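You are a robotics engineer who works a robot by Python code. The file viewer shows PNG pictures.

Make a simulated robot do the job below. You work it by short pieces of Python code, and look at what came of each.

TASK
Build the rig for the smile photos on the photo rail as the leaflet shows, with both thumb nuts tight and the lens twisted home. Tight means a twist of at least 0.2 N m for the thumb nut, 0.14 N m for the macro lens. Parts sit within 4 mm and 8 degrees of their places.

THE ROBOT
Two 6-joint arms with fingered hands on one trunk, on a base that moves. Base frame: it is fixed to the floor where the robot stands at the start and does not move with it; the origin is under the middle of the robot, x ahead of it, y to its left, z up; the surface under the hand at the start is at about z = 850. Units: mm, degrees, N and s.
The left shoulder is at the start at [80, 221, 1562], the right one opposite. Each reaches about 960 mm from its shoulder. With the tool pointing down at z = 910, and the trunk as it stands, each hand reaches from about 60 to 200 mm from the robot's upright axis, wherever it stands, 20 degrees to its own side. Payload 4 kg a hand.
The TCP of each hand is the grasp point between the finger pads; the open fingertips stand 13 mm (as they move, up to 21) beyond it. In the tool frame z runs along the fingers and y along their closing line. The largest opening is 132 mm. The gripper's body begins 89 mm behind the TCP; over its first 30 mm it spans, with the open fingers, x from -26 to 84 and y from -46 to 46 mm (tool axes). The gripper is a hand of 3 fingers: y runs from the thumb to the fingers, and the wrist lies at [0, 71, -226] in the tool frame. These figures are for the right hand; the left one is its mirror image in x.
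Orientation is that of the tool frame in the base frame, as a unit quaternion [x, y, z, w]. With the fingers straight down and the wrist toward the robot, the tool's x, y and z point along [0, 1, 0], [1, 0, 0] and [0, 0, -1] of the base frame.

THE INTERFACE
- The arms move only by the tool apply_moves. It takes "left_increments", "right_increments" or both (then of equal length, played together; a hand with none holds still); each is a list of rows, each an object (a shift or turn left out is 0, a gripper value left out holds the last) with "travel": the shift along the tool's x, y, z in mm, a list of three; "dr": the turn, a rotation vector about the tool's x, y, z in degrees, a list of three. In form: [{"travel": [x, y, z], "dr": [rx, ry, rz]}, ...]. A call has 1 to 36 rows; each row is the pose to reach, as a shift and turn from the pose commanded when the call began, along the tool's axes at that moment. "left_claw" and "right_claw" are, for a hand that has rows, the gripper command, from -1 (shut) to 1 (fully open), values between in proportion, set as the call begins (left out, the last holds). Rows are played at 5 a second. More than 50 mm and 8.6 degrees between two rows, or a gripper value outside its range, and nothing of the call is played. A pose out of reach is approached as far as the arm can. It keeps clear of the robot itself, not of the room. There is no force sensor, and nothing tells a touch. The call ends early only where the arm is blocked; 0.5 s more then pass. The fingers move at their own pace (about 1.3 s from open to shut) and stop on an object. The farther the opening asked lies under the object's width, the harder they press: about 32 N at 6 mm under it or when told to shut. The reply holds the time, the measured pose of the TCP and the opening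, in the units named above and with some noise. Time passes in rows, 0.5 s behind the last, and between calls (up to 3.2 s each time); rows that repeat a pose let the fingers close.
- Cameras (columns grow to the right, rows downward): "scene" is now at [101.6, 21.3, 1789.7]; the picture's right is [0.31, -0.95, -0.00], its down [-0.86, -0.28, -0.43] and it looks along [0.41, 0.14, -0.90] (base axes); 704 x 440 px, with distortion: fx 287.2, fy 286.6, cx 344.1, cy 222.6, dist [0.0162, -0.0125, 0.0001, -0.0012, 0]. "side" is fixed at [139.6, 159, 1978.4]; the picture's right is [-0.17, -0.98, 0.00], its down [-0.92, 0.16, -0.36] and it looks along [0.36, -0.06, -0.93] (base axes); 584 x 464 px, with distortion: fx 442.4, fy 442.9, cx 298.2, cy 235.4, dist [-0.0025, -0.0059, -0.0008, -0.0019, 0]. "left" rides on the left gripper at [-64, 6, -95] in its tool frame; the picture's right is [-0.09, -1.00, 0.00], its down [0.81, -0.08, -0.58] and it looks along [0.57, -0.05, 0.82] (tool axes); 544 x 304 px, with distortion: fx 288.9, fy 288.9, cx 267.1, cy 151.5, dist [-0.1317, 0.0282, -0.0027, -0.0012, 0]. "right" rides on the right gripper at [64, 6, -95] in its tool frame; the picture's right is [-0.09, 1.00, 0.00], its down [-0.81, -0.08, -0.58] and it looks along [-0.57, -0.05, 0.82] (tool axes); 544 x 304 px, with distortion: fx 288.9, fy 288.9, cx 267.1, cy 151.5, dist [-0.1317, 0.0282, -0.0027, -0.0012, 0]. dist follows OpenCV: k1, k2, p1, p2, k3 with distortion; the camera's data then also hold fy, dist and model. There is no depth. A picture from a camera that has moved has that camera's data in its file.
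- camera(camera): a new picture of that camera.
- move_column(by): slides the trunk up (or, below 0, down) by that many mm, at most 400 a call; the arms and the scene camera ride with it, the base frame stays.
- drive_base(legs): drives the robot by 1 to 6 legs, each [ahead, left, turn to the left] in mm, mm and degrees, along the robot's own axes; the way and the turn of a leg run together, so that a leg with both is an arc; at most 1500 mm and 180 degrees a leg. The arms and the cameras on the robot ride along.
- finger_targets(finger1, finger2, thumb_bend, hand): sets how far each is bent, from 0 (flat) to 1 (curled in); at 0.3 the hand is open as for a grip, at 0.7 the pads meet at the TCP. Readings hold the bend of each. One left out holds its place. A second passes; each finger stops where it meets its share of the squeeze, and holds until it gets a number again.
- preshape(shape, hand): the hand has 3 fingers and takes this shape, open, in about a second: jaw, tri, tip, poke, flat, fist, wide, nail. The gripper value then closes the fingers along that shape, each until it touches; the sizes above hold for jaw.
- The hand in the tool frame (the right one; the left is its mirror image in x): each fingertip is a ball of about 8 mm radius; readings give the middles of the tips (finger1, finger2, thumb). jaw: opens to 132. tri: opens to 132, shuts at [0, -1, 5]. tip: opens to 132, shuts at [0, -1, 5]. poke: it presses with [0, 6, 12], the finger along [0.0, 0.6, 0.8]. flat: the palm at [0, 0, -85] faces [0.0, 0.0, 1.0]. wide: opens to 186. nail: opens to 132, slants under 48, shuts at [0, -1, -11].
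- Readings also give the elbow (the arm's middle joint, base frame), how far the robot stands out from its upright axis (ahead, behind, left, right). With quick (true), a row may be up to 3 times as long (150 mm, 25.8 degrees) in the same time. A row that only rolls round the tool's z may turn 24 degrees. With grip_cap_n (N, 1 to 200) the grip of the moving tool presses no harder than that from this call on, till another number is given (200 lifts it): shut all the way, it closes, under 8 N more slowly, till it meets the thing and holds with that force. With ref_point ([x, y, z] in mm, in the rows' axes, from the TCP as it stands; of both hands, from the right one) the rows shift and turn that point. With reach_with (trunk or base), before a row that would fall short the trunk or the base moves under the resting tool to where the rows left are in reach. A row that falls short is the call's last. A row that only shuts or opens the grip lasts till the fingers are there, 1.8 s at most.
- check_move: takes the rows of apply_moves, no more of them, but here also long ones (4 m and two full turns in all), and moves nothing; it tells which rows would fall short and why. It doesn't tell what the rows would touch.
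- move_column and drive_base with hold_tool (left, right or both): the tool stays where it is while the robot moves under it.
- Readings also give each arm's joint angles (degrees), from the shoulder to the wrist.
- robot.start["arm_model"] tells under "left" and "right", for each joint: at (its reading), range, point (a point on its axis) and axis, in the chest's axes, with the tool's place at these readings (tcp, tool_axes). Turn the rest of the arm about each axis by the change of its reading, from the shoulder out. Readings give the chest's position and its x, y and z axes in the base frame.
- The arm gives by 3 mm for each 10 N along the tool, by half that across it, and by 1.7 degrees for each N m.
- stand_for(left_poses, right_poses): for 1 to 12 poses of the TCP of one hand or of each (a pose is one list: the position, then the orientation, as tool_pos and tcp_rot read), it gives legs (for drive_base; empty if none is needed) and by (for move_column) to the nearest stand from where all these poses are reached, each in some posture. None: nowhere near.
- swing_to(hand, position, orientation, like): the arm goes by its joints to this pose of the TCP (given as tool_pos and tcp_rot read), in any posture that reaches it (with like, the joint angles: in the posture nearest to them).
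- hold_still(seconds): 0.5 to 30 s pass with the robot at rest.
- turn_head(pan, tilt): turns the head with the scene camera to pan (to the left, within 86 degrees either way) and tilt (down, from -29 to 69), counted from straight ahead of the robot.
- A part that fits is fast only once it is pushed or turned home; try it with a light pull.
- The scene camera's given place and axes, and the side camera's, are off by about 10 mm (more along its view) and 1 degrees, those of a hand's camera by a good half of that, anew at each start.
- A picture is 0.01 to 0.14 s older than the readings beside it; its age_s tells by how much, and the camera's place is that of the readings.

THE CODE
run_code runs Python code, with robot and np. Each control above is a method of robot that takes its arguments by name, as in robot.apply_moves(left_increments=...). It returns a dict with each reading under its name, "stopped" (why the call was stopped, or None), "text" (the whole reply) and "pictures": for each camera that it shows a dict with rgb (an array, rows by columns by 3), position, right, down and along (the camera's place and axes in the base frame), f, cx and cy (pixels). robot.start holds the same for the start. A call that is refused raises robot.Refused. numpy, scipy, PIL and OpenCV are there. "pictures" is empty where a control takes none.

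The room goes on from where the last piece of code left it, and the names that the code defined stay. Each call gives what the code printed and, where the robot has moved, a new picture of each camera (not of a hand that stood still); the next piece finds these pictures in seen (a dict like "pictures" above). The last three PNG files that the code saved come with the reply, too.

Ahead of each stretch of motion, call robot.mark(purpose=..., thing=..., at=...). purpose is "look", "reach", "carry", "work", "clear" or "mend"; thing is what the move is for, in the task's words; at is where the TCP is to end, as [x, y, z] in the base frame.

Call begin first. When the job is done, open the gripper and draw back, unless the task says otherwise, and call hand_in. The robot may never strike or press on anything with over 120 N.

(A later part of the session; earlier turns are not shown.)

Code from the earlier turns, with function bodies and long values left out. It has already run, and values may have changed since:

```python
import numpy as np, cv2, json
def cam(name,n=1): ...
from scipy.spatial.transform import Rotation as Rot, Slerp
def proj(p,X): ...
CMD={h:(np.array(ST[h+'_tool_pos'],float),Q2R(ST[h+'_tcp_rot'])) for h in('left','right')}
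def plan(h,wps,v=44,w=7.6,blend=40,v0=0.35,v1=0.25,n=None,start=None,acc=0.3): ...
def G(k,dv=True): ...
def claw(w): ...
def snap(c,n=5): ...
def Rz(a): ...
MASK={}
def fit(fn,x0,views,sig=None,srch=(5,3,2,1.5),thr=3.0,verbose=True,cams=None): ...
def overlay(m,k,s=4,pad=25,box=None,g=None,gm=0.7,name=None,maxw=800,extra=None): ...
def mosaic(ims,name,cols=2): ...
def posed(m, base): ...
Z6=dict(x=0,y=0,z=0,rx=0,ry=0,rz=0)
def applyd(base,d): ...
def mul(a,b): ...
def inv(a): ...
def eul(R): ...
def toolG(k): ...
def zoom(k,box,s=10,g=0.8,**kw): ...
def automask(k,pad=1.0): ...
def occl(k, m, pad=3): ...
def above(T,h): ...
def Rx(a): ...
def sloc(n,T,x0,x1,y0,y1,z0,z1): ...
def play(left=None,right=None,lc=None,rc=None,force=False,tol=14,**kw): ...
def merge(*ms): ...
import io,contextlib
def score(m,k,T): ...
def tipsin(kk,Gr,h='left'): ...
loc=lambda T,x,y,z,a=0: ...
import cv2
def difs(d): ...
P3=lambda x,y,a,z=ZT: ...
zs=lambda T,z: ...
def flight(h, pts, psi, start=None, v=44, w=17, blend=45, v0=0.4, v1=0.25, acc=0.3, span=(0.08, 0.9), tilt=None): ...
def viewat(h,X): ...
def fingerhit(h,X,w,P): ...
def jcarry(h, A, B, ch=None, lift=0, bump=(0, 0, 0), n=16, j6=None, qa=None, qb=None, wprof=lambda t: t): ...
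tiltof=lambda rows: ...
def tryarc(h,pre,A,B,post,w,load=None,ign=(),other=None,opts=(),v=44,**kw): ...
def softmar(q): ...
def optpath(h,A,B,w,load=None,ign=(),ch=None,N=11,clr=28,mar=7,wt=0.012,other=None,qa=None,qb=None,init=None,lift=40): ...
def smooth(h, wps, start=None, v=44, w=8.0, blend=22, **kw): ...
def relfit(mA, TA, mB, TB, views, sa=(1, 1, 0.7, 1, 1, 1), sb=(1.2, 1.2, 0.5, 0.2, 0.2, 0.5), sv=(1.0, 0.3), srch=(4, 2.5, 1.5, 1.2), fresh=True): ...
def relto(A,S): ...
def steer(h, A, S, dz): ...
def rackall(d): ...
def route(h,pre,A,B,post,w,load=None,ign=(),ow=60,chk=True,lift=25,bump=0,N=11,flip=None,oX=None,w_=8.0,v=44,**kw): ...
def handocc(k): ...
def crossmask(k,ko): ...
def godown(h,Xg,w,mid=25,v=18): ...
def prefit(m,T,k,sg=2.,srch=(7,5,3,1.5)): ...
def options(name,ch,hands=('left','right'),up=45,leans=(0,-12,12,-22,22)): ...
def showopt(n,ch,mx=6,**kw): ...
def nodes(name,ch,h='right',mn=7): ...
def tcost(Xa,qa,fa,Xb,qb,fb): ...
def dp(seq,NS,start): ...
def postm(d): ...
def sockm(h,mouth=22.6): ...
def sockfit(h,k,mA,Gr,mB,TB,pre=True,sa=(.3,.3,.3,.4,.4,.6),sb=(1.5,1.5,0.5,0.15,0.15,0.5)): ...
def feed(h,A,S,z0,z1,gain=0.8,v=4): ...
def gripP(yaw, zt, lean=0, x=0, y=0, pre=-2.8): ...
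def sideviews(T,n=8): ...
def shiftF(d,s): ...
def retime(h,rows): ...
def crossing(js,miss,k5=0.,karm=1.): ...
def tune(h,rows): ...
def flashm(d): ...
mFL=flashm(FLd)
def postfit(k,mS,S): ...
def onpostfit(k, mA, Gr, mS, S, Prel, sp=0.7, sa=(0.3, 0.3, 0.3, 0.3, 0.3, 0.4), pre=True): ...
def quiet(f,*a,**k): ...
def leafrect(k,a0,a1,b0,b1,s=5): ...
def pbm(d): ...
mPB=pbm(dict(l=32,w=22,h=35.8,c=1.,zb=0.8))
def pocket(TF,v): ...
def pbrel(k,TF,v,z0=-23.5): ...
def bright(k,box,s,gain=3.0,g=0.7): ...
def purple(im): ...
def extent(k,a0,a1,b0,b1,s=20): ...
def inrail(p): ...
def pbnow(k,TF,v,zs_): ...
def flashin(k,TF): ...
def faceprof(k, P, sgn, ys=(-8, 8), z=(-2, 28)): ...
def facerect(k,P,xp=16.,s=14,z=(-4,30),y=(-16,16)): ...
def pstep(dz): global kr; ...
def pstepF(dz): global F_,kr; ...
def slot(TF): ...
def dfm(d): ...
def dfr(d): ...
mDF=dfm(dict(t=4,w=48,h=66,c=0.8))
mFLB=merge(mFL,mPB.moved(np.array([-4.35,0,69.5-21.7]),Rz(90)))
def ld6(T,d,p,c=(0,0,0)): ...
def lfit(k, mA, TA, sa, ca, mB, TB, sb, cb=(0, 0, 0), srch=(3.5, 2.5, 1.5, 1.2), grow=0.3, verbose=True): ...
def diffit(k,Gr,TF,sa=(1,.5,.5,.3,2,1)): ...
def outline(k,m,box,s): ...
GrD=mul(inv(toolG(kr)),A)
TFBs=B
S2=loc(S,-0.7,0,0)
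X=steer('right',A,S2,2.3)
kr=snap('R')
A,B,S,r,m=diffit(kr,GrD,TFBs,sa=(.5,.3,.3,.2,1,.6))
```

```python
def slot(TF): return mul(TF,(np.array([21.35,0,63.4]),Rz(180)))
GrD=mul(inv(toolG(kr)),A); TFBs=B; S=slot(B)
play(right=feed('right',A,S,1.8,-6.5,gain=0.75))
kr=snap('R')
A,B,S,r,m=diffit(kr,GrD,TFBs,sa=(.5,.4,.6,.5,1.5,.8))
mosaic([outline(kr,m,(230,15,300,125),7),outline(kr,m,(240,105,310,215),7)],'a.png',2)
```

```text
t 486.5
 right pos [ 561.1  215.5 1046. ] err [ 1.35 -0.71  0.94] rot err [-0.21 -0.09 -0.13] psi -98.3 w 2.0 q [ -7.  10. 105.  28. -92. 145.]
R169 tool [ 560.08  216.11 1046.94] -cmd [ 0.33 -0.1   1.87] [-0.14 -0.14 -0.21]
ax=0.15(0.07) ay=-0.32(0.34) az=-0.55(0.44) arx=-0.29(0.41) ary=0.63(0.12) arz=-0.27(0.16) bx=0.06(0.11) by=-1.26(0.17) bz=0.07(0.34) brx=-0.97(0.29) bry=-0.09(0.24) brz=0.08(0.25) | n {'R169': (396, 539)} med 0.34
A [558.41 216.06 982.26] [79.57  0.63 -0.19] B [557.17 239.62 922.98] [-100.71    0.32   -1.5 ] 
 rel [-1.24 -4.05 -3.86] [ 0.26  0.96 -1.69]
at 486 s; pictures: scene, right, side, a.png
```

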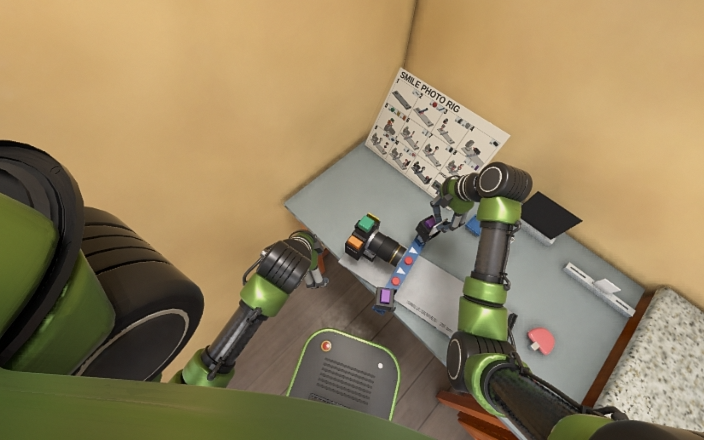

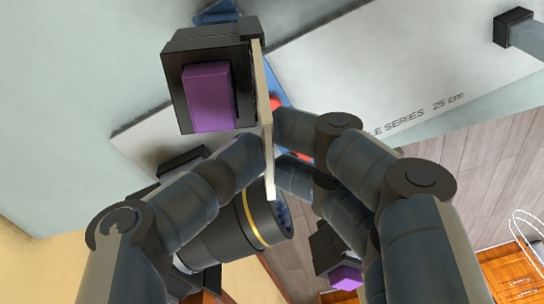

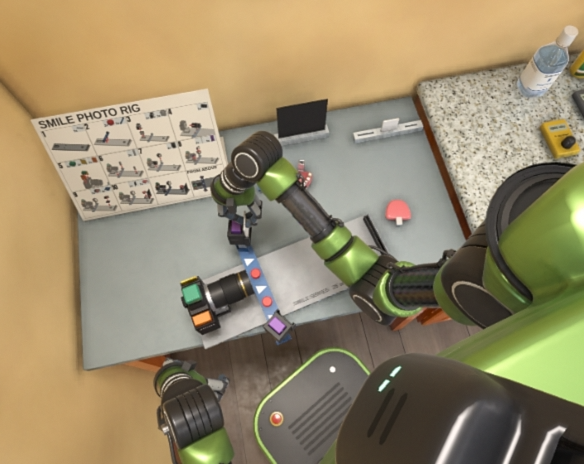

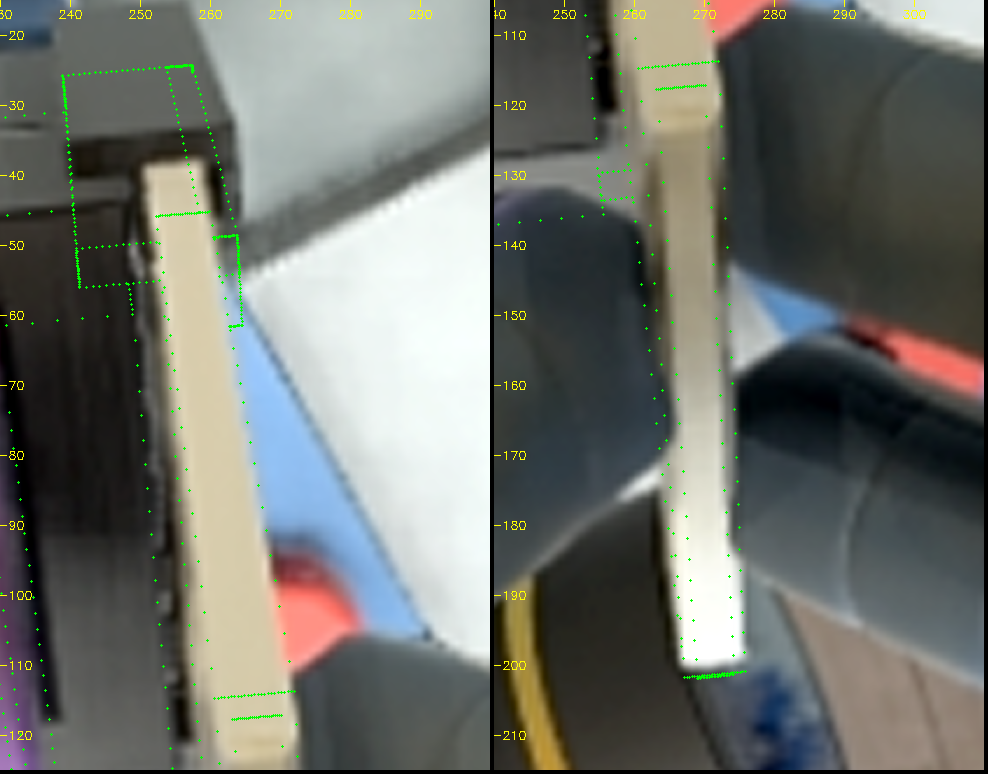

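```python
Tn=mul(toolG(kr),GrD); automask(kr,0.3); msk=MASK[kr].copy(); occl(kr,mDF.moved(*Tn))
best=[]
for tilt in(-5,-3.5,-2,2,3.5,5):
    T0=mul(TFBs,(np.array([0,0,-40.])-Rx(tilt)@[0,0,-40.],Rx(tilt)))
    with contextlib.redirect_stdout(io.StringIO()): dd=fit(posed(mFLB,T0),Z6,[kr],sig=dict(x=2,y=2,z=1,rx=2,ry=2,rz=1.5),srch=(6,4,2.5,1.5))
    T1=applyd(T0,dd); best.append((score(mFLB,kr,T1),T1)); print(tilt,round(best[-1][0],2),T1[0],eul(T1[1]))
MASK[kr]=msk; TFx=max(best,key=lambda a:a[0])[1]
best=[]
for tilt in(-8,-5,-3,3,5,8):
    T0=mul(Tn,(np.array([0,0,61.])-Rx(tilt)@[0,0,61.],Rx(tilt)))
    A,B,m=lfit(kr,mDF,T0,(.5,1,1,3,1.5,.8),(0,0,61),mFLB,TFx,(.5,.5,.5,.3,.3,.3),(0,0,50),verbose=False,srch=(5,3.5,2,1.2))
    best.append((score(m,kr,(np.zeros(3),np.eye(3))),A,B,m)); r=mul(inv(slot(B)),A); print(tilt,round(best[-1][0],3),r[0],eul(r[1]),tipsin(kr,mul(inv(toolG(kr)),A),'right').tolist())
_,A,B,m=max(best,key=lambda a:a[0])
mosaic([outline(kr,m,(150,5,300,140),5.5),outline(kr,m,(240,105,310,215),6.7)],'a.png',2)
```

```text
-5 0.37 [562.31 239.74 923.48] [-100.23    1.57   -7.96]
-3.5 0.64 [561.99 238.87 924.99] [-100.19    1.21   -4.28]
-2 0.64 [561.98 238.84 924.99] [-100.21    1.17   -4.28]
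2 0.42 [556.17 240.08 922.89] [-101.03    0.47   -1.53]
3.5 0.39 [557.35 240.21 922.8 ] [-101.13    0.75    2.68]
5 0.4 [558.4  240.01 922.92] [-101.34    0.74    5.05]
-8 0.64 [-0.13 -3.86 -3.09] [ -0.03   1.68 -11.98] [[-8.2, -12.7, 56.7], [-7.8, 10.2, 61.0], [7.5, -1.5, 59.4]]
-5 0.645 [-0.29 -1.22 -4.1 ] [-0.16  1.77 -9.68] [[-8.2, -13.2, 57.7], [-7.8, 9.9, 61.0], [7.5, -1.8, 60.0]]
-3 0.649 [-0.28 -1.05 -4.1 ] [-0.2   1.75 -9.21] [[-8.2, -12.9, 57.7], [-7.8, 10.2, 60.9], [7.5, -1.5, 60.0]]
3 0.636 [-0.41  1.95 -5.34] [-0.31  1.81 -6.  ] [[-8.1, -12.8, 59.3], [-7.8, 10.5, 61.2], [7.6, -1.2, 60.9]]
5 0.612 [-0.45  9.49 -5.36] [-0.56  1.86  0.59] [[-8.0, -13.5, 60.4], [-7.8, 9.9, 59.6], [7.6, -1.7, 60.7]]
8 0.616 [-0.45  9.59 -5.11] [-0.56  1.87  0.75] [[-8.0, -13.4, 60.2], [-7.8, 9.9, 59.4], [7.6, -1.6, 60.5]]
at 486 s; pictures: a.png
```

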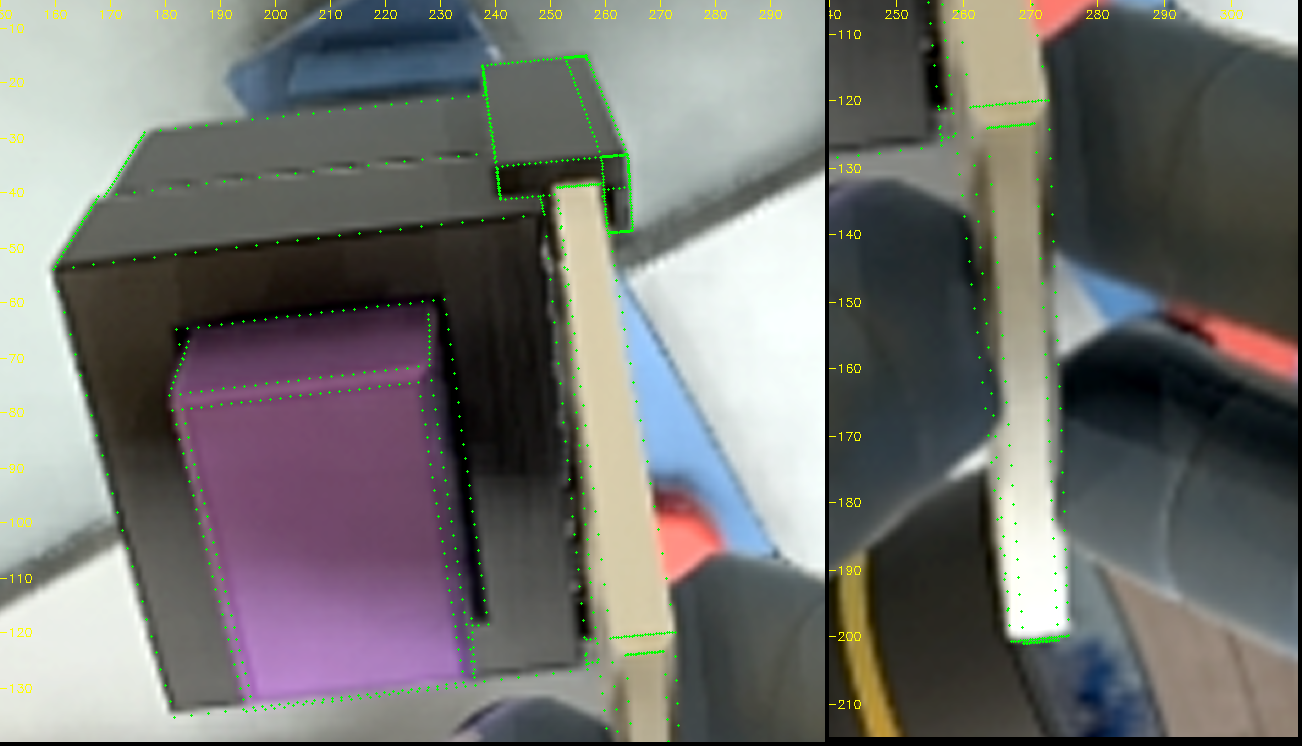

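```python
def corners(A,S): return np.array([mul(inv(S),mul(A,(np.array([0,y,0.]),np.eye(3))))[0] for y in(-24,24)])
S0=slot(TFBs); print('corners in the upright slot',corners(A,S0), 'camera side y',(S0[1].T@(G(kr)['position']-S0[0])).round())
GrD=mul(inv(toolG(kr)),A)
X=above(CMD['right'],5.0)
robot.mark(purpose='mend',thing='diffuser',at=[float(v) for v in X[0]])
play(right=plan('right',[X],v=2.5,v0=0.8,v1=0.7))
kr=snap('R')
def diffit2(k,Gr,TF,tl=(0,),ta=(0,)):
    Tn=mul(toolG(k),Gr); automask(k,0.3); msk=MASK[k].copy(); occl(k,mDF.moved(*Tn)); best=[]
    for tilt in tl:
        T0=mul(TF,(np.array([0,0,-30.])-Rx(tilt)@[0,0,-30.],Rx(tilt)))
        with contextlib.redirect_stdout(io.StringIO()): dd=fit(posed(mFLB,T0),Z6,[k],sig=dict(x=2,y=2,z=1,rx=1,ry=1,rz=1.),srch=(6,4,2.5,1.5))
        T1=applyd(T0,dd); best.append((score(mFLB,k,T1),T1))
    MASK[k]=msk; TFx=max(best,key=lambda a:a[0])[1]; print('flash',[round(float(b[0]),2) for b in best]); best=[]
    for tilt in ta:
        T0=mul(Tn,(np.array([0,0,61.])-Rx(tilt)@[0,0,61.],Rx(tilt)))
        A,B,m=lfit(k,mDF,T0,(.5,.5,.5,2,1.5,.8),(0,0,61),mFLB,TFx,(.7,.7,.5,.4,.4,.4),(0,0,50),verbose=False,srch=(4,2.5,1.5,1.2),grow=None)
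        best.append((score(m,k,(np.zeros(3),np.eye(3))),A,B,m))
    _,A,B,m=max(best,key=lambda a:a[0]); S=slot(B); r=mul(inv(S),A)
    print('card',[round(float(b[0]),3) for b in best],'A',A[0],eul(A[1]),'B',B[0],eul(B[1]),'\n rel',r[0],eul(r[1]),'\n corners',corners(A,S).round(1).tolist(),'tips',tipsin(k,mul(inv(toolG(k)),A),'right').tolist()); return A,B,S,r,m
A,B,S,r,m=diffit2(kr,GrD,TFBs,tl=(0,-2,-4),ta=(0,2))
mosaic([outline(kr,m,(150,5,300,140),5.5),outline(kr,m,(240,105,310,215),6.7)],'a.png',2)
```

```text
corners in the upright slot [[ -2.09 -30.48  -0.79]
 [ -2.22  17.3   -5.35]] camera side y [  4. -80. 145.]
t 487.4
 right pos [ 560.6  216.7 1051.2] err [0.85 0.49 1.14] rot err [-0.21 -0.09 -0.13] psi -98.3 w 2.0 q [ -7.  10. 105.  28. -93. 145.]
R170 tool [ 559.99  217.5  1050.85] -cmd [0.24 1.29 0.79] [-0.12 -0.08 -0.07]
flash [0.66, 0.38, 0.41]
card [0.653, 0.652] A [561.37 217.38 987.78] [80.48  0.32 -3.12] B [560.86 239.69 924.39] [-99.57   0.04  -0.47] 
 rel [-0.52 -3.69  0.03] [ 0.05  0.36 -3.59] 
 corners [[-0.5, -27.6, 1.5], [-0.5, 20.3, -1.5]] tips [[-9.0, -12.7, 58.3], [-7.8, 10.2, 60.3], [7.5, -1.7, 59.7]]
at 487 s; pictures: scene, right, side, a.png
```

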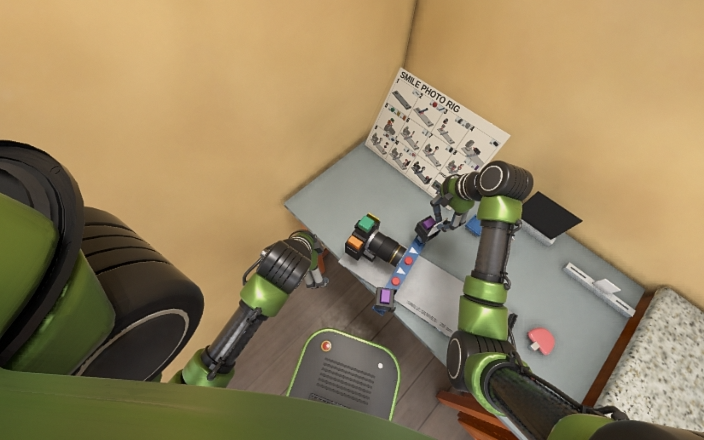

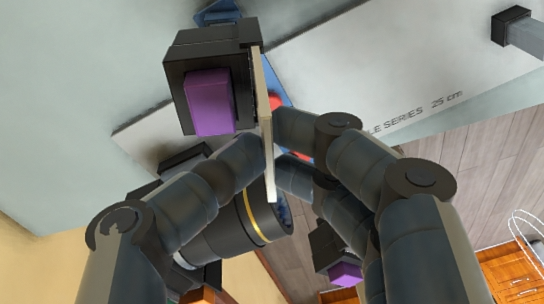

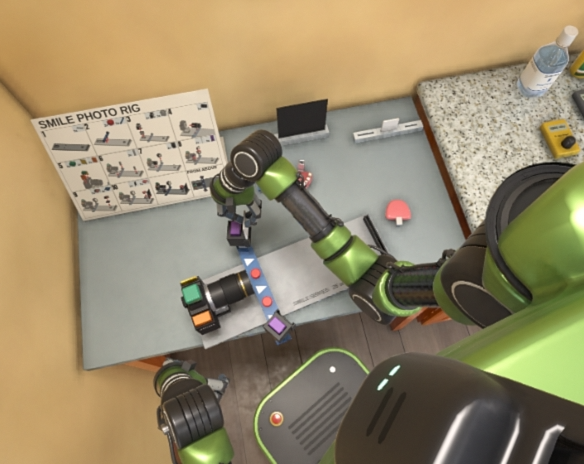

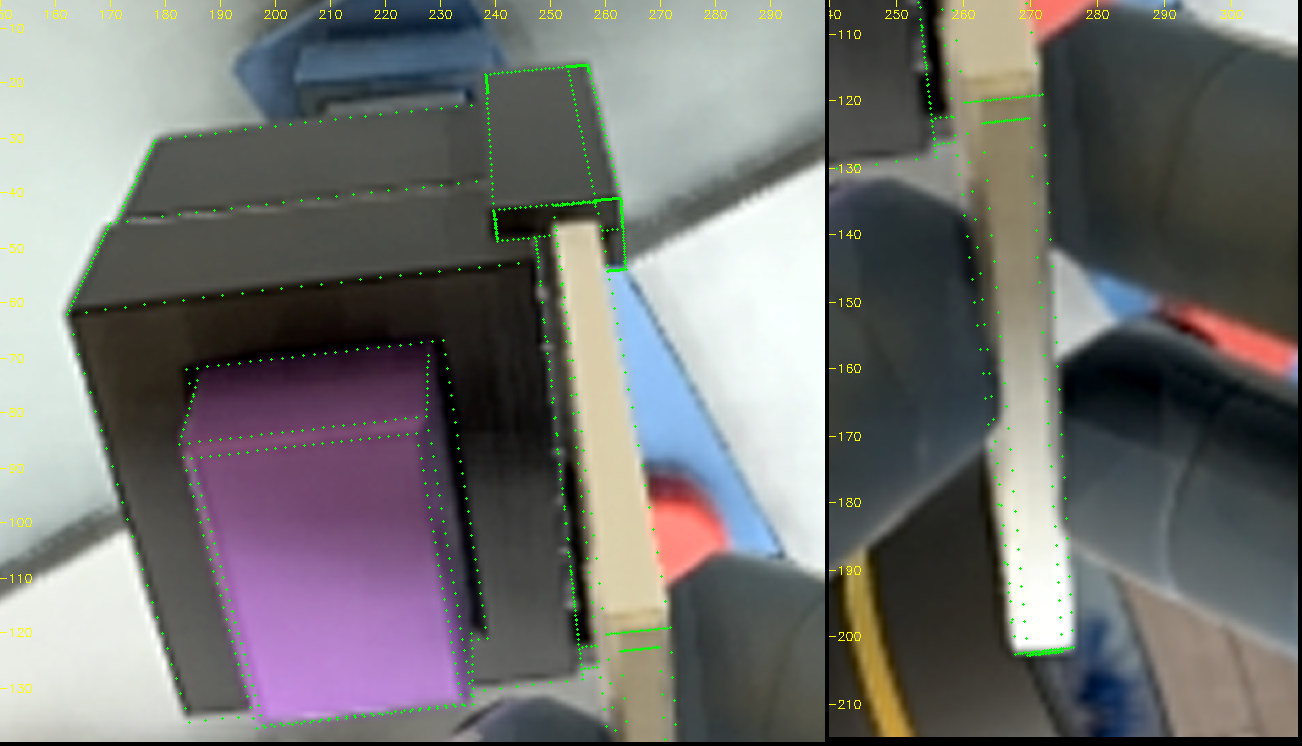

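```python
A168=(np.array([556.88,218.32,989.5]),Rot.from_euler('ZYX',[79.48,-0.36,0.62],degrees=True).as_matrix()); GrD=mul(inv(toolG('R168')),A168)
TFBs=B
A,B,S,r,m=diffit2(kr,GrD,TFBs,tl=(0,),ta=(0,-0.7))
mosaic([outline(kr,m,(230,15,290,85),10),outline(kr,m,(240,105,310,215),6.4)],'a.png',2)
mosaic([bright(k,(235,25,275,65),12,2.0) for k in('R168','R169','R170')],'b.png',3)
```

```text
flash [0.66]
card [0.655, 0.656] A [558.5  217.77 986.82] [80.33  0.36 -0.57] B [560.87 239.69 924.48] [-99.56   0.06  -0.5 ] 
 rel [-0.6  -0.76 -1.03] [-0.12  0.42 -1.07] 
 corners [[-0.6, -24.8, -0.6], [-0.6, 23.2, -1.5]] tips [[-8.9, -13.0, 59.8], [-7.7, 9.9, 60.7], [7.5, -1.9, 60.6]]
at 487 s; pictures: a.png, b.png
```

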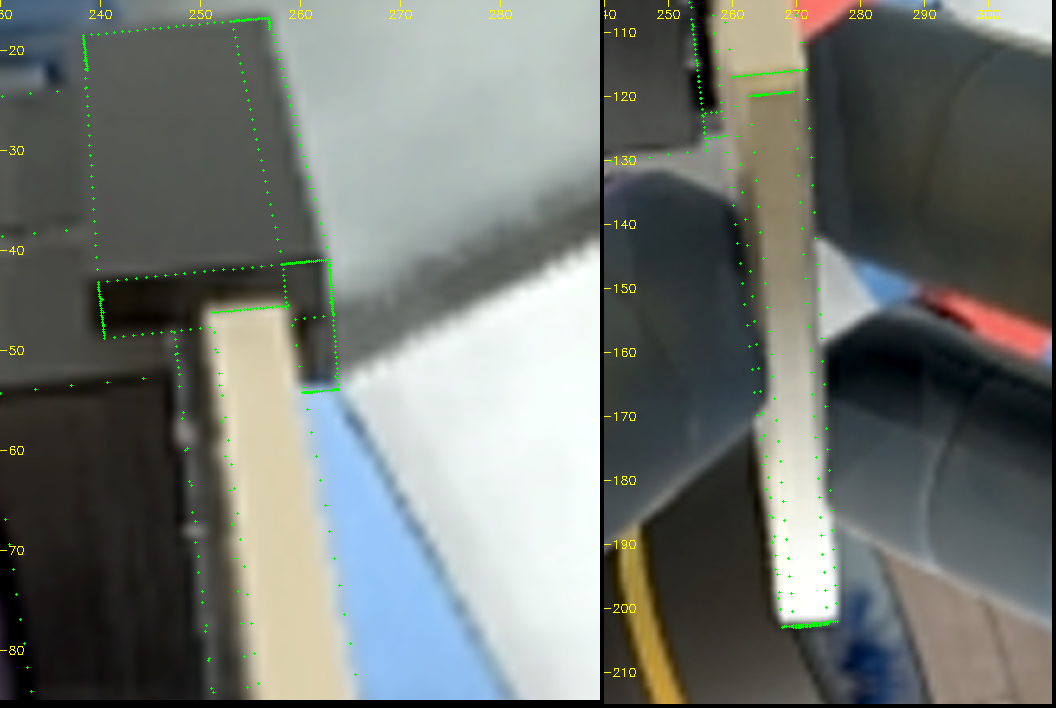

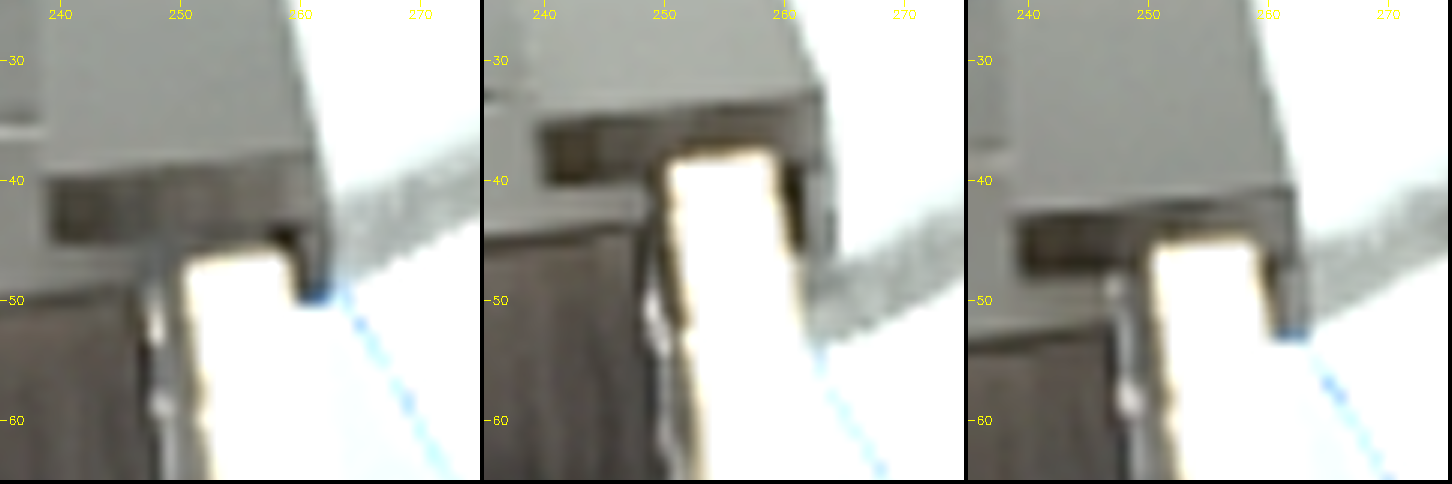

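```python
GrD=mul(inv(toolG(kr)),A); TFBs=B
def inslot(S,x,y,z,rx): return mul(S,(np.array([x,y,z],float),Rx(rx)))
A_=(A[0]+[0,0,0.5],A[1])
W_=[steer('right',A_,inslot(S,*p),0) for p in[(-0.2,-1.0,-0.3,-3.5),(0,-1.0,-0.7,-5.8),(0,0.4,-0.8,-5.8),(0,1.8,-0.9,-5.8),(0,1.8,-2.6,-5.0),(0,1.7,-4.6,-3.5),(0,1.0,-7,-1.5)]]
print([(w[0]-CMD['right'][0]).round(1).tolist() for w in W_])
play(right=W_)
kr=snap('R')
A,B,S,r,m=diffit2(kr,GrD,TFBs,tl=(0,1.5,-2),ta=(0,-2,2))
mosaic([outline(kr,m,(230,15,290,85),10),outline(kr,m,(240,105,310,215),6.4),bright(kr,(230,15,290,85),10,2)],'a.png',3)
```

```text
[[-2.4, 0.3, 0.2], [-4.8, 1.0, -0.3], [-6.2, 1.2, -0.4], [-7.6, 1.4, -0.4], [-6.8, 1.3, -2.1], [-5.1, 1.0, -4.0], [-2.2, 0.5, -6.5]]
t 489.1
 right pos [ 557.7  218.  1044.7] err [0.18 1.27 1.09] rot err [ 0.13  0.12 -0.27] psi -98.4 w 2.0 q [ -7.   9. 106.  28. -91. 144.]
R171 tool [ 557.21  217.53 1044.31] -cmd [-0.31  0.79  0.69] [ 0.07  0.08 -0.16]
flash [0.69, 0.69, 0.35]
card [0.672, 0.67, 0.671] A [556.14 218.55 980.3 ] [80.35 -0.39 -0.82] B [559.89 239.84 924.15] [-99.85   0.24  -0.62] 
 rel [-0.04  0.65 -7.16] [ 0.2  -0.15 -1.43] 
 corners [[0.0, -23.3, -6.6], [-0.1, 24.6, -7.8]] tips [[-8.9, -13.0, 59.8], [-7.7, 10.0, 60.7], [7.5, -1.9, 60.6]]
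at 489 s; pictures: scene, right, side, a.png
```

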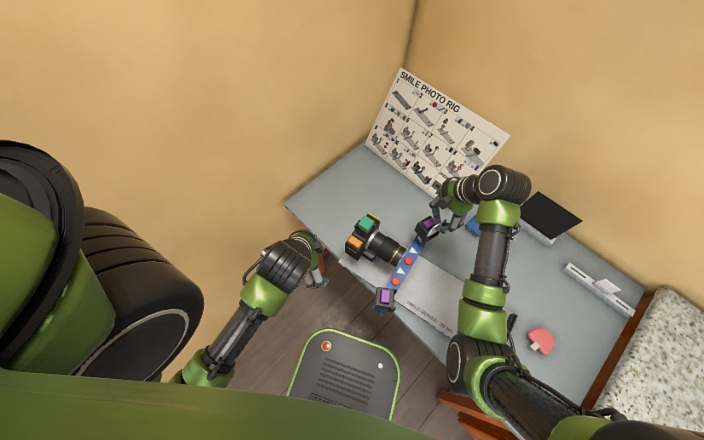

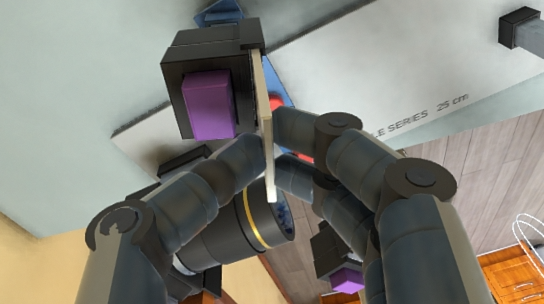

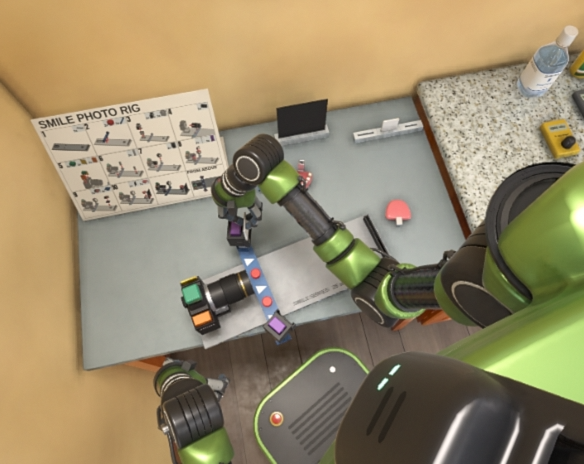

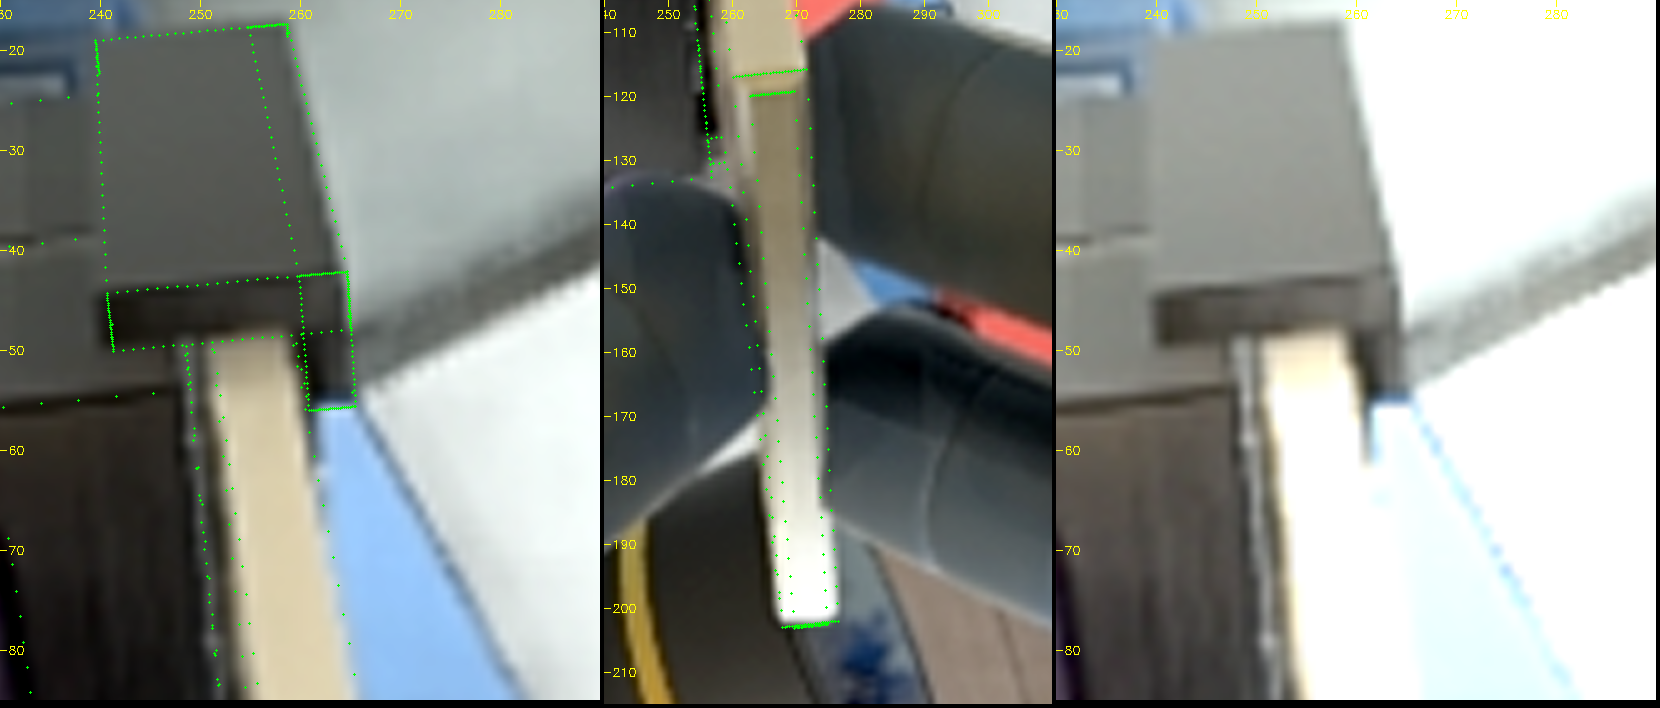

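```python
GrD=mul(inv(toolG(kr)),A); TFBs=B
robot.mark(purpose='carry',thing='diffuser',at=[float(v) for v in steer('right',A,inslot(S,0,0.3,-29.3,0),0)[0]])
W_=[steer('right',A,inslot(S,0,0.3,z,rx),0) for z,rx in[(-12,-0.5),(-29.3,-0.2)]]
play(right=plan('right',W_,v=5,blend=3,v0=0.7,v1=0.5))
kr=snap('R')
A,B,S,r,m=diffit2(kr,GrD,TFBs,tl=(0,1.5,-2),ta=(0,-2,2))
overlay(m,kr,s=4,box=(140,10,320,215),name='o1.png')
```

```text
t 490.9
 right pos [ 560.4  217.2 1021.2] err [ 1.38  0.42 -0.23] rot err [ 0.16  0.14 -0.02] psi -98.2 w 2.0 q [ -6.   9. 102.  29. -88. 143.]
R172 tool [ 559.29  217.56 1020.96] -cmd [ 0.27  0.78 -0.46] [0.19 0.07 0.03]
flash [0.72, 0.44, 0.56]
card [0.671, 0.672, 0.671] A [556.92 217.94 957.04] [80.93  0.25  0.28] B [560.92 239.43 924.29] [-99.83   0.25  -0.78] 
 rel [ -0.37   0.72 -30.56] [ 0.75  0.52 -0.5 ] 
 corners [[-0.0, -23.3, -30.4], [-0.7, 24.7, -30.8]] tips [[-8.9, -12.9, 59.6], [-7.5, 10.1, 60.6], [7.7, -1.9, 60.6]]
at 491 s; pictures: scene, right, side, o1.png
```

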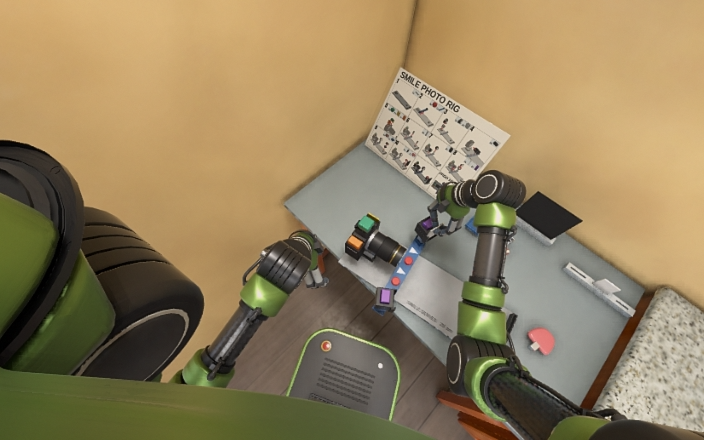

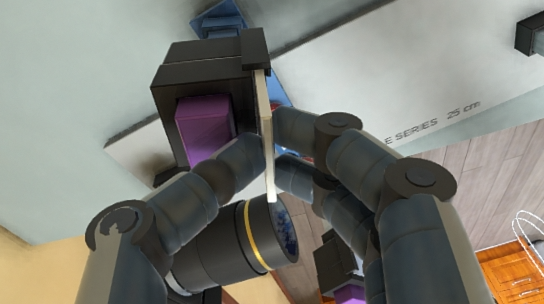

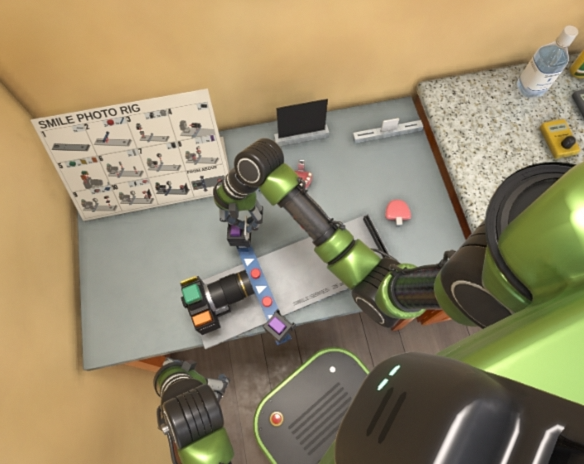

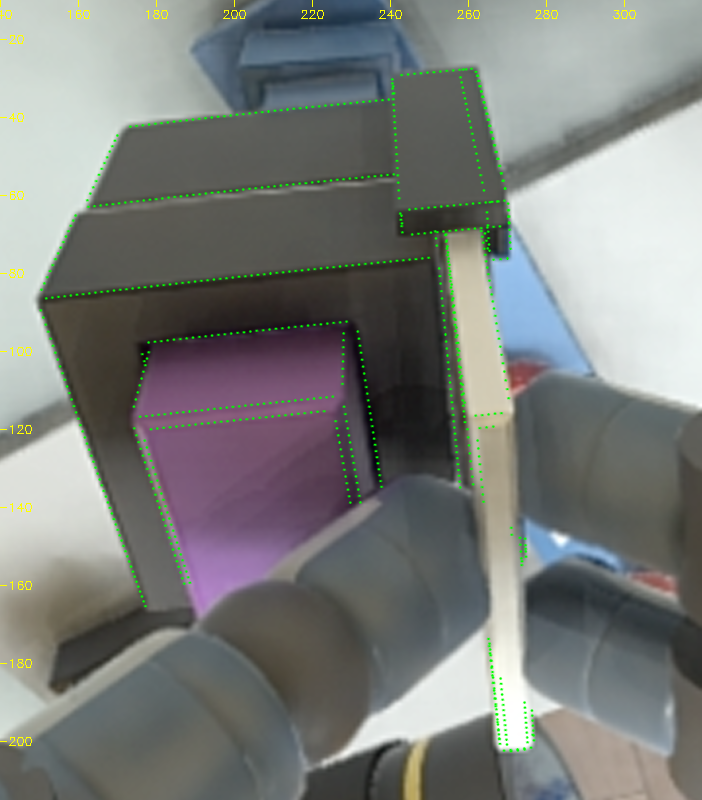

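```python
TFBs=B; X=above(CMD['right'],1.5)
robot.mark(purpose='clear',thing='diffuser',at=[float(v) for v in X[0]])
play(right=[X,X],rc=claw(13))
cam('right',1); kr=snap('R')
def difseat(k,TF,zs_=(-43,-40,-37,-34,-31)):
    automask(k,0.3); TF=prefit(mFLB,TF,k,srch=(5,3,1.5)); best=[]
    for z in zs_:
        A,B,m=lfit(k,mDF,above(slot(TF),z),(1,.25,2.5,.3,1.5,.8),(0,0,0),mFLB,TF,(.7,.7,.5,.4,.4,.4),(0,0,50),verbose=False,srch=(3,2,1.5,1.2),grow=None)
        best.append((score(m,k,(np.zeros(3),np.eye(3))),A,B,m,mul(inv(slot(B)),A)[0][2]))
    print([(round(float(b[0]),3),round(float(b[4]),1)) for b in best]); _,A,B,m,z=max(best,key=lambda a:a[0]); r=mul(inv(slot(B)),A); print('rel',r[0],eul(r[1]),'B',B[0],eul(B[1])); return A,B,m
A,B,m=difseat(kr,TFBs)
mosaic([outline(kr,m,(200,10,320,215),4),zoom(kr,(200,10,320,215),4,g=0.7)],'a.png',2)
```

```text
t 491.9
 right pos [ 560.   217.2 1022.5] err [ 0.98  0.42 -0.43] rot err [ 0.16  0.03 -0.02] psi -98.2 w 10.7 q [ -6.   9. 102.  29. -89. 143.]
R173 tool [ 559.55  218.06 1022.71] -cmd [ 0.53  1.29 -0.22] [0.18 0.03 0.06]
[(0.64, -41.5), (0.634, -39.3), (0.616, -35.4), (0.618, -35.1), (0.602, -31.1)]
rel [ -0.63  -0.58 -41.45] [ 0.27  1.02 -0.04] B [560.69 239.85 924.41] [-99.59   0.41  -0.76]
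at 492 s; pictures: scene, right, side, a.png
```

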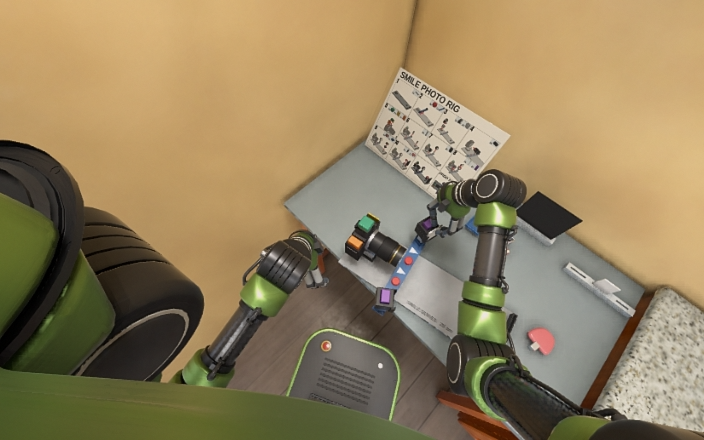

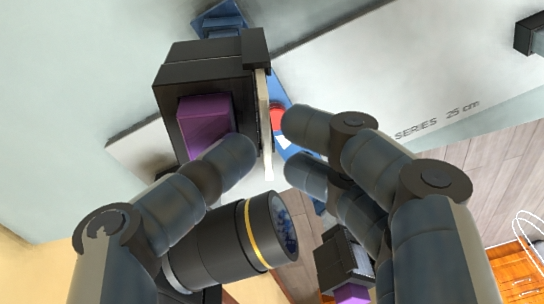

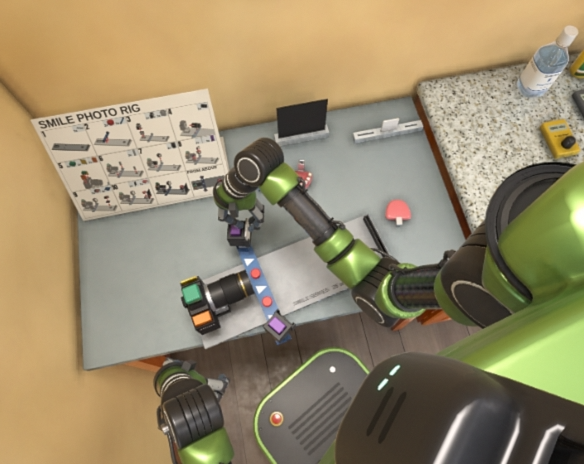

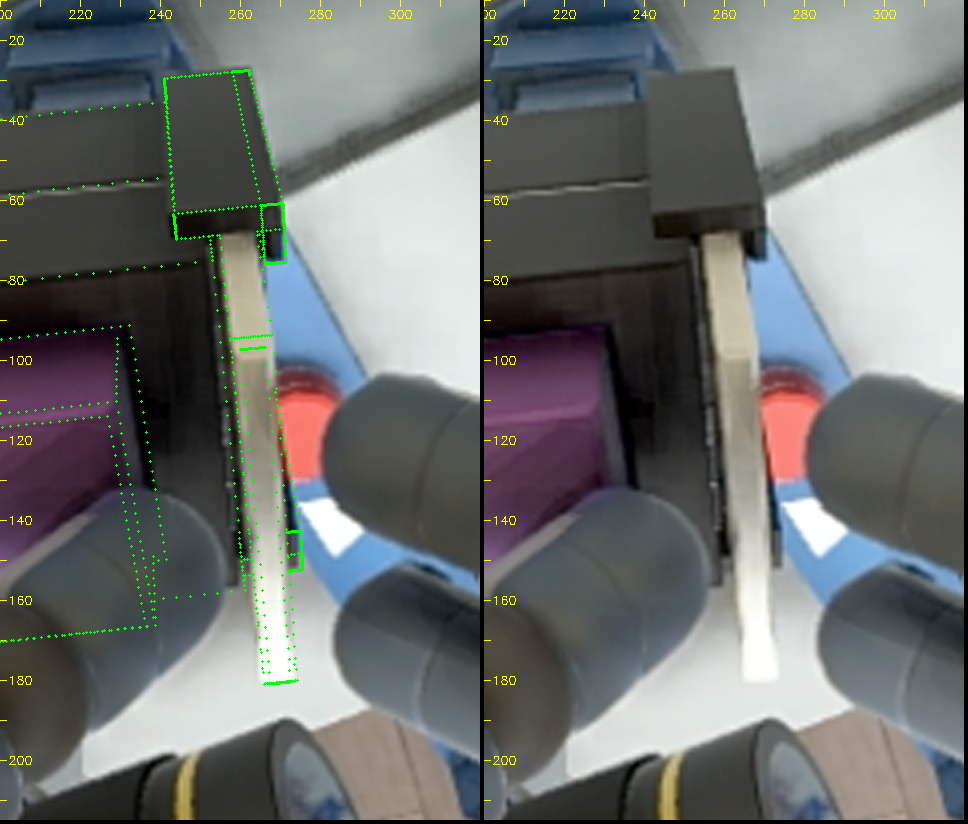

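```python
TFBs=B; sloc('difF',slot(B),-2,2,-24,24,0,24.5)
mDF=dfm(dict(t=4,w=47.6,h=66,c=0.8)); mDFr=dfm(dict(t=4,w=47.6,h=66,c=0.8,z0=18))
TD2=P3(855.6,-229.8,2.7,854.3)
GD2=gripP(180,60.6,3,pre=-2.2); XD2=mul(TD2,GD2); C0=CMD['right']
rows=route('right',[above(C0,12)],above(C0,26),above(XD2,52),[above(XD2,32)],20,ow=64,lift=10,N=9)
robot.mark(purpose='reach',thing='diffuser',at=[float(v) for v in XD2[0]])
play(right=rows,rc=claw(18))
kr=snap('R'); automask(kr,0.3)
dd=fit(posed(mDFr,TD2),Z6,[kr],sig=dict(x=2,y=2,z=0.5,rx=.15,ry=1.5,rz=1.5),srch=(4,2.5,1.5,1)); T_=applyd(TD2,dd); print(T_[0],eul(T_[1]))
overlay(mDFr.moved(*T_),kr,s=5,box=(220,15,310,165),name='a.png')
```

```text
right 17 rows, min margin 14 at 15, max dq 7, end [ 45.  34.  51.  17. -50. 157.]
  tilt 8 [[559, 217, 1035], [613, 150, 1038], [685, 52, 1016], [752, -49, 997], [815, -154, 981], [856, -230, 962]]
  right clear: batF 14 (tip@0), difF 15 (tip@0), dif2 23 (tip@16), flashB 29 (tip@0), ARM 269 (elbow/wrist@0)
   (None, '')
t 496.8
 right pos [ 853.8 -228.3  951.1] err [-1.98  1.73 -0.29] rot err [ 0.05  0.08 -0.08] psi -177.3 w 19.3 q [ 45.  33.  54.  16. -52. 158.]
R174 tool [ 853.62 -227.51  951.41] -cmd [-2.16  2.52  0.02] [ 0.13  0.06 -0.15]
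x=0.28(0.31) y=0.64(0.38) z=0.04(0.46) rx=-0.01(0.15) ry=-0.09(0.29) rz=-0.46(0.21) | n {'R174': (155, 169)} med 0.39
[ 855.88 -229.16  854.34] [ 2.24 -0.09 -0.01]
at 497 s; pictures: scene, right, side, a.png
```

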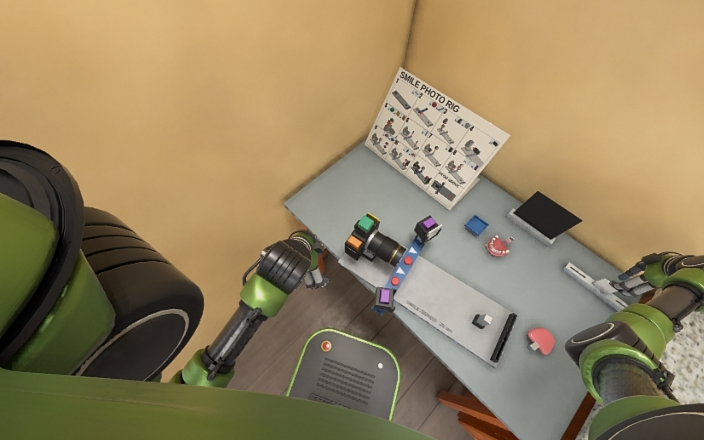

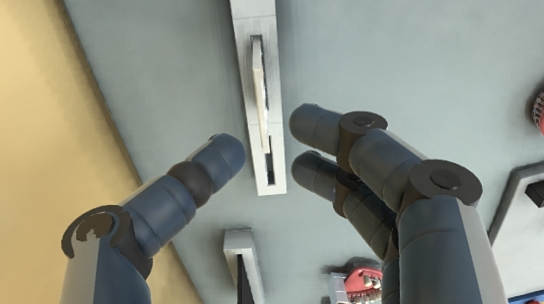

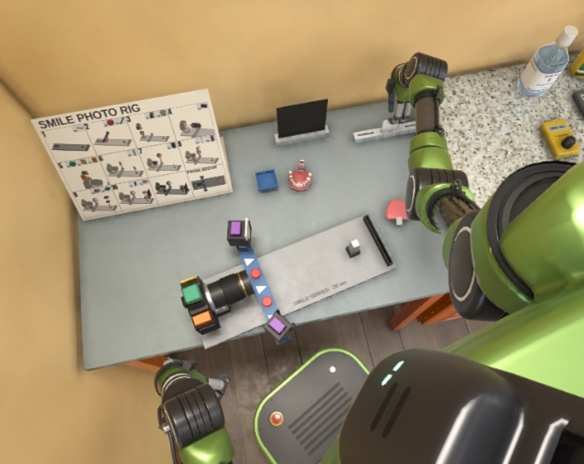

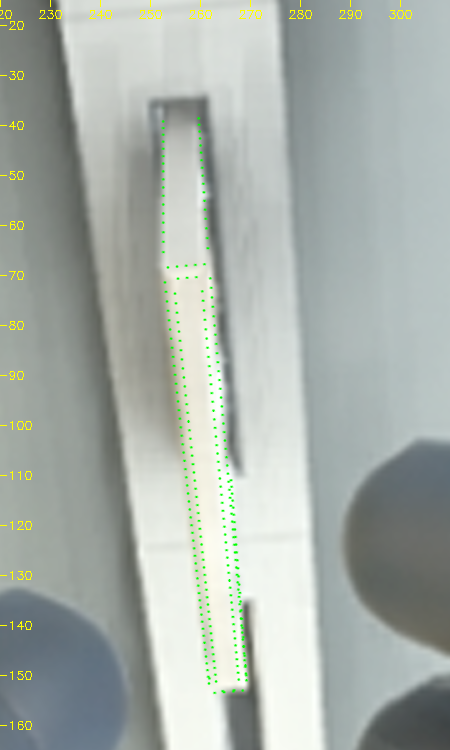

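```python
TD2n=(T_[0],Rz(eul(T_[1])[0]*0.6+2.7*0.4))
Xg=mul(TD2n,GD2); Xg=(Xg[0]-0.7*(toolG(kr)[0]-CMD['right'][0]),Xg[1])
godown('right',Xg,18,mid=18,v=14)
kr=snap('R'); automask(kr,0.3)
dd=fit(posed(mDFr,T_),Z6,[kr],sig=dict(x=2,y=1.5,z=0.6,rx=.15,ry=1.0,rz=1.0),srch=(4,2.5,1.5,1)); T2_=applyd(T_,dd); print(T2_[0],eul(T2_[1]))
tp=tipsin(kr,mul(inv(toolG(kr)),T2_),'right'); print(tp)
overlay(mDFr.moved(*T2_),kr,s=4.5,box=(200,30,340,220),name='o1.png')
```

```text
t 498.2
 right pos [ 857.1 -231.2  918.8] err [-0.48 -0.05 -0.62] rot err [0.05 0.08 0.19] psi -177.3 w 19.3 q [ 45.  35.  45.  18. -46. 154.]
R175 tool [ 856.67 -230.77  918.66] -cmd [-0.9   0.39 -0.75] [0.08 0.12 0.15]
x=0.28(0.29) y=0.00(0.42) z=0.07(0.56) rx=-0.00(0.15) ry=0.01(0.27) rz=1.29(0.19) | n {'R175': (161, 185)} med 0.43
[ 856.16 -229.16  854.41] [ 3.54 -0.08 -0.02]
[[-16.6 -13.   58.7]
 [-16.3  10.6  60.6]
 [ 17.9  -1.8  60.5]]
at 498 s; pictures: scene, right, side, o1.png
```

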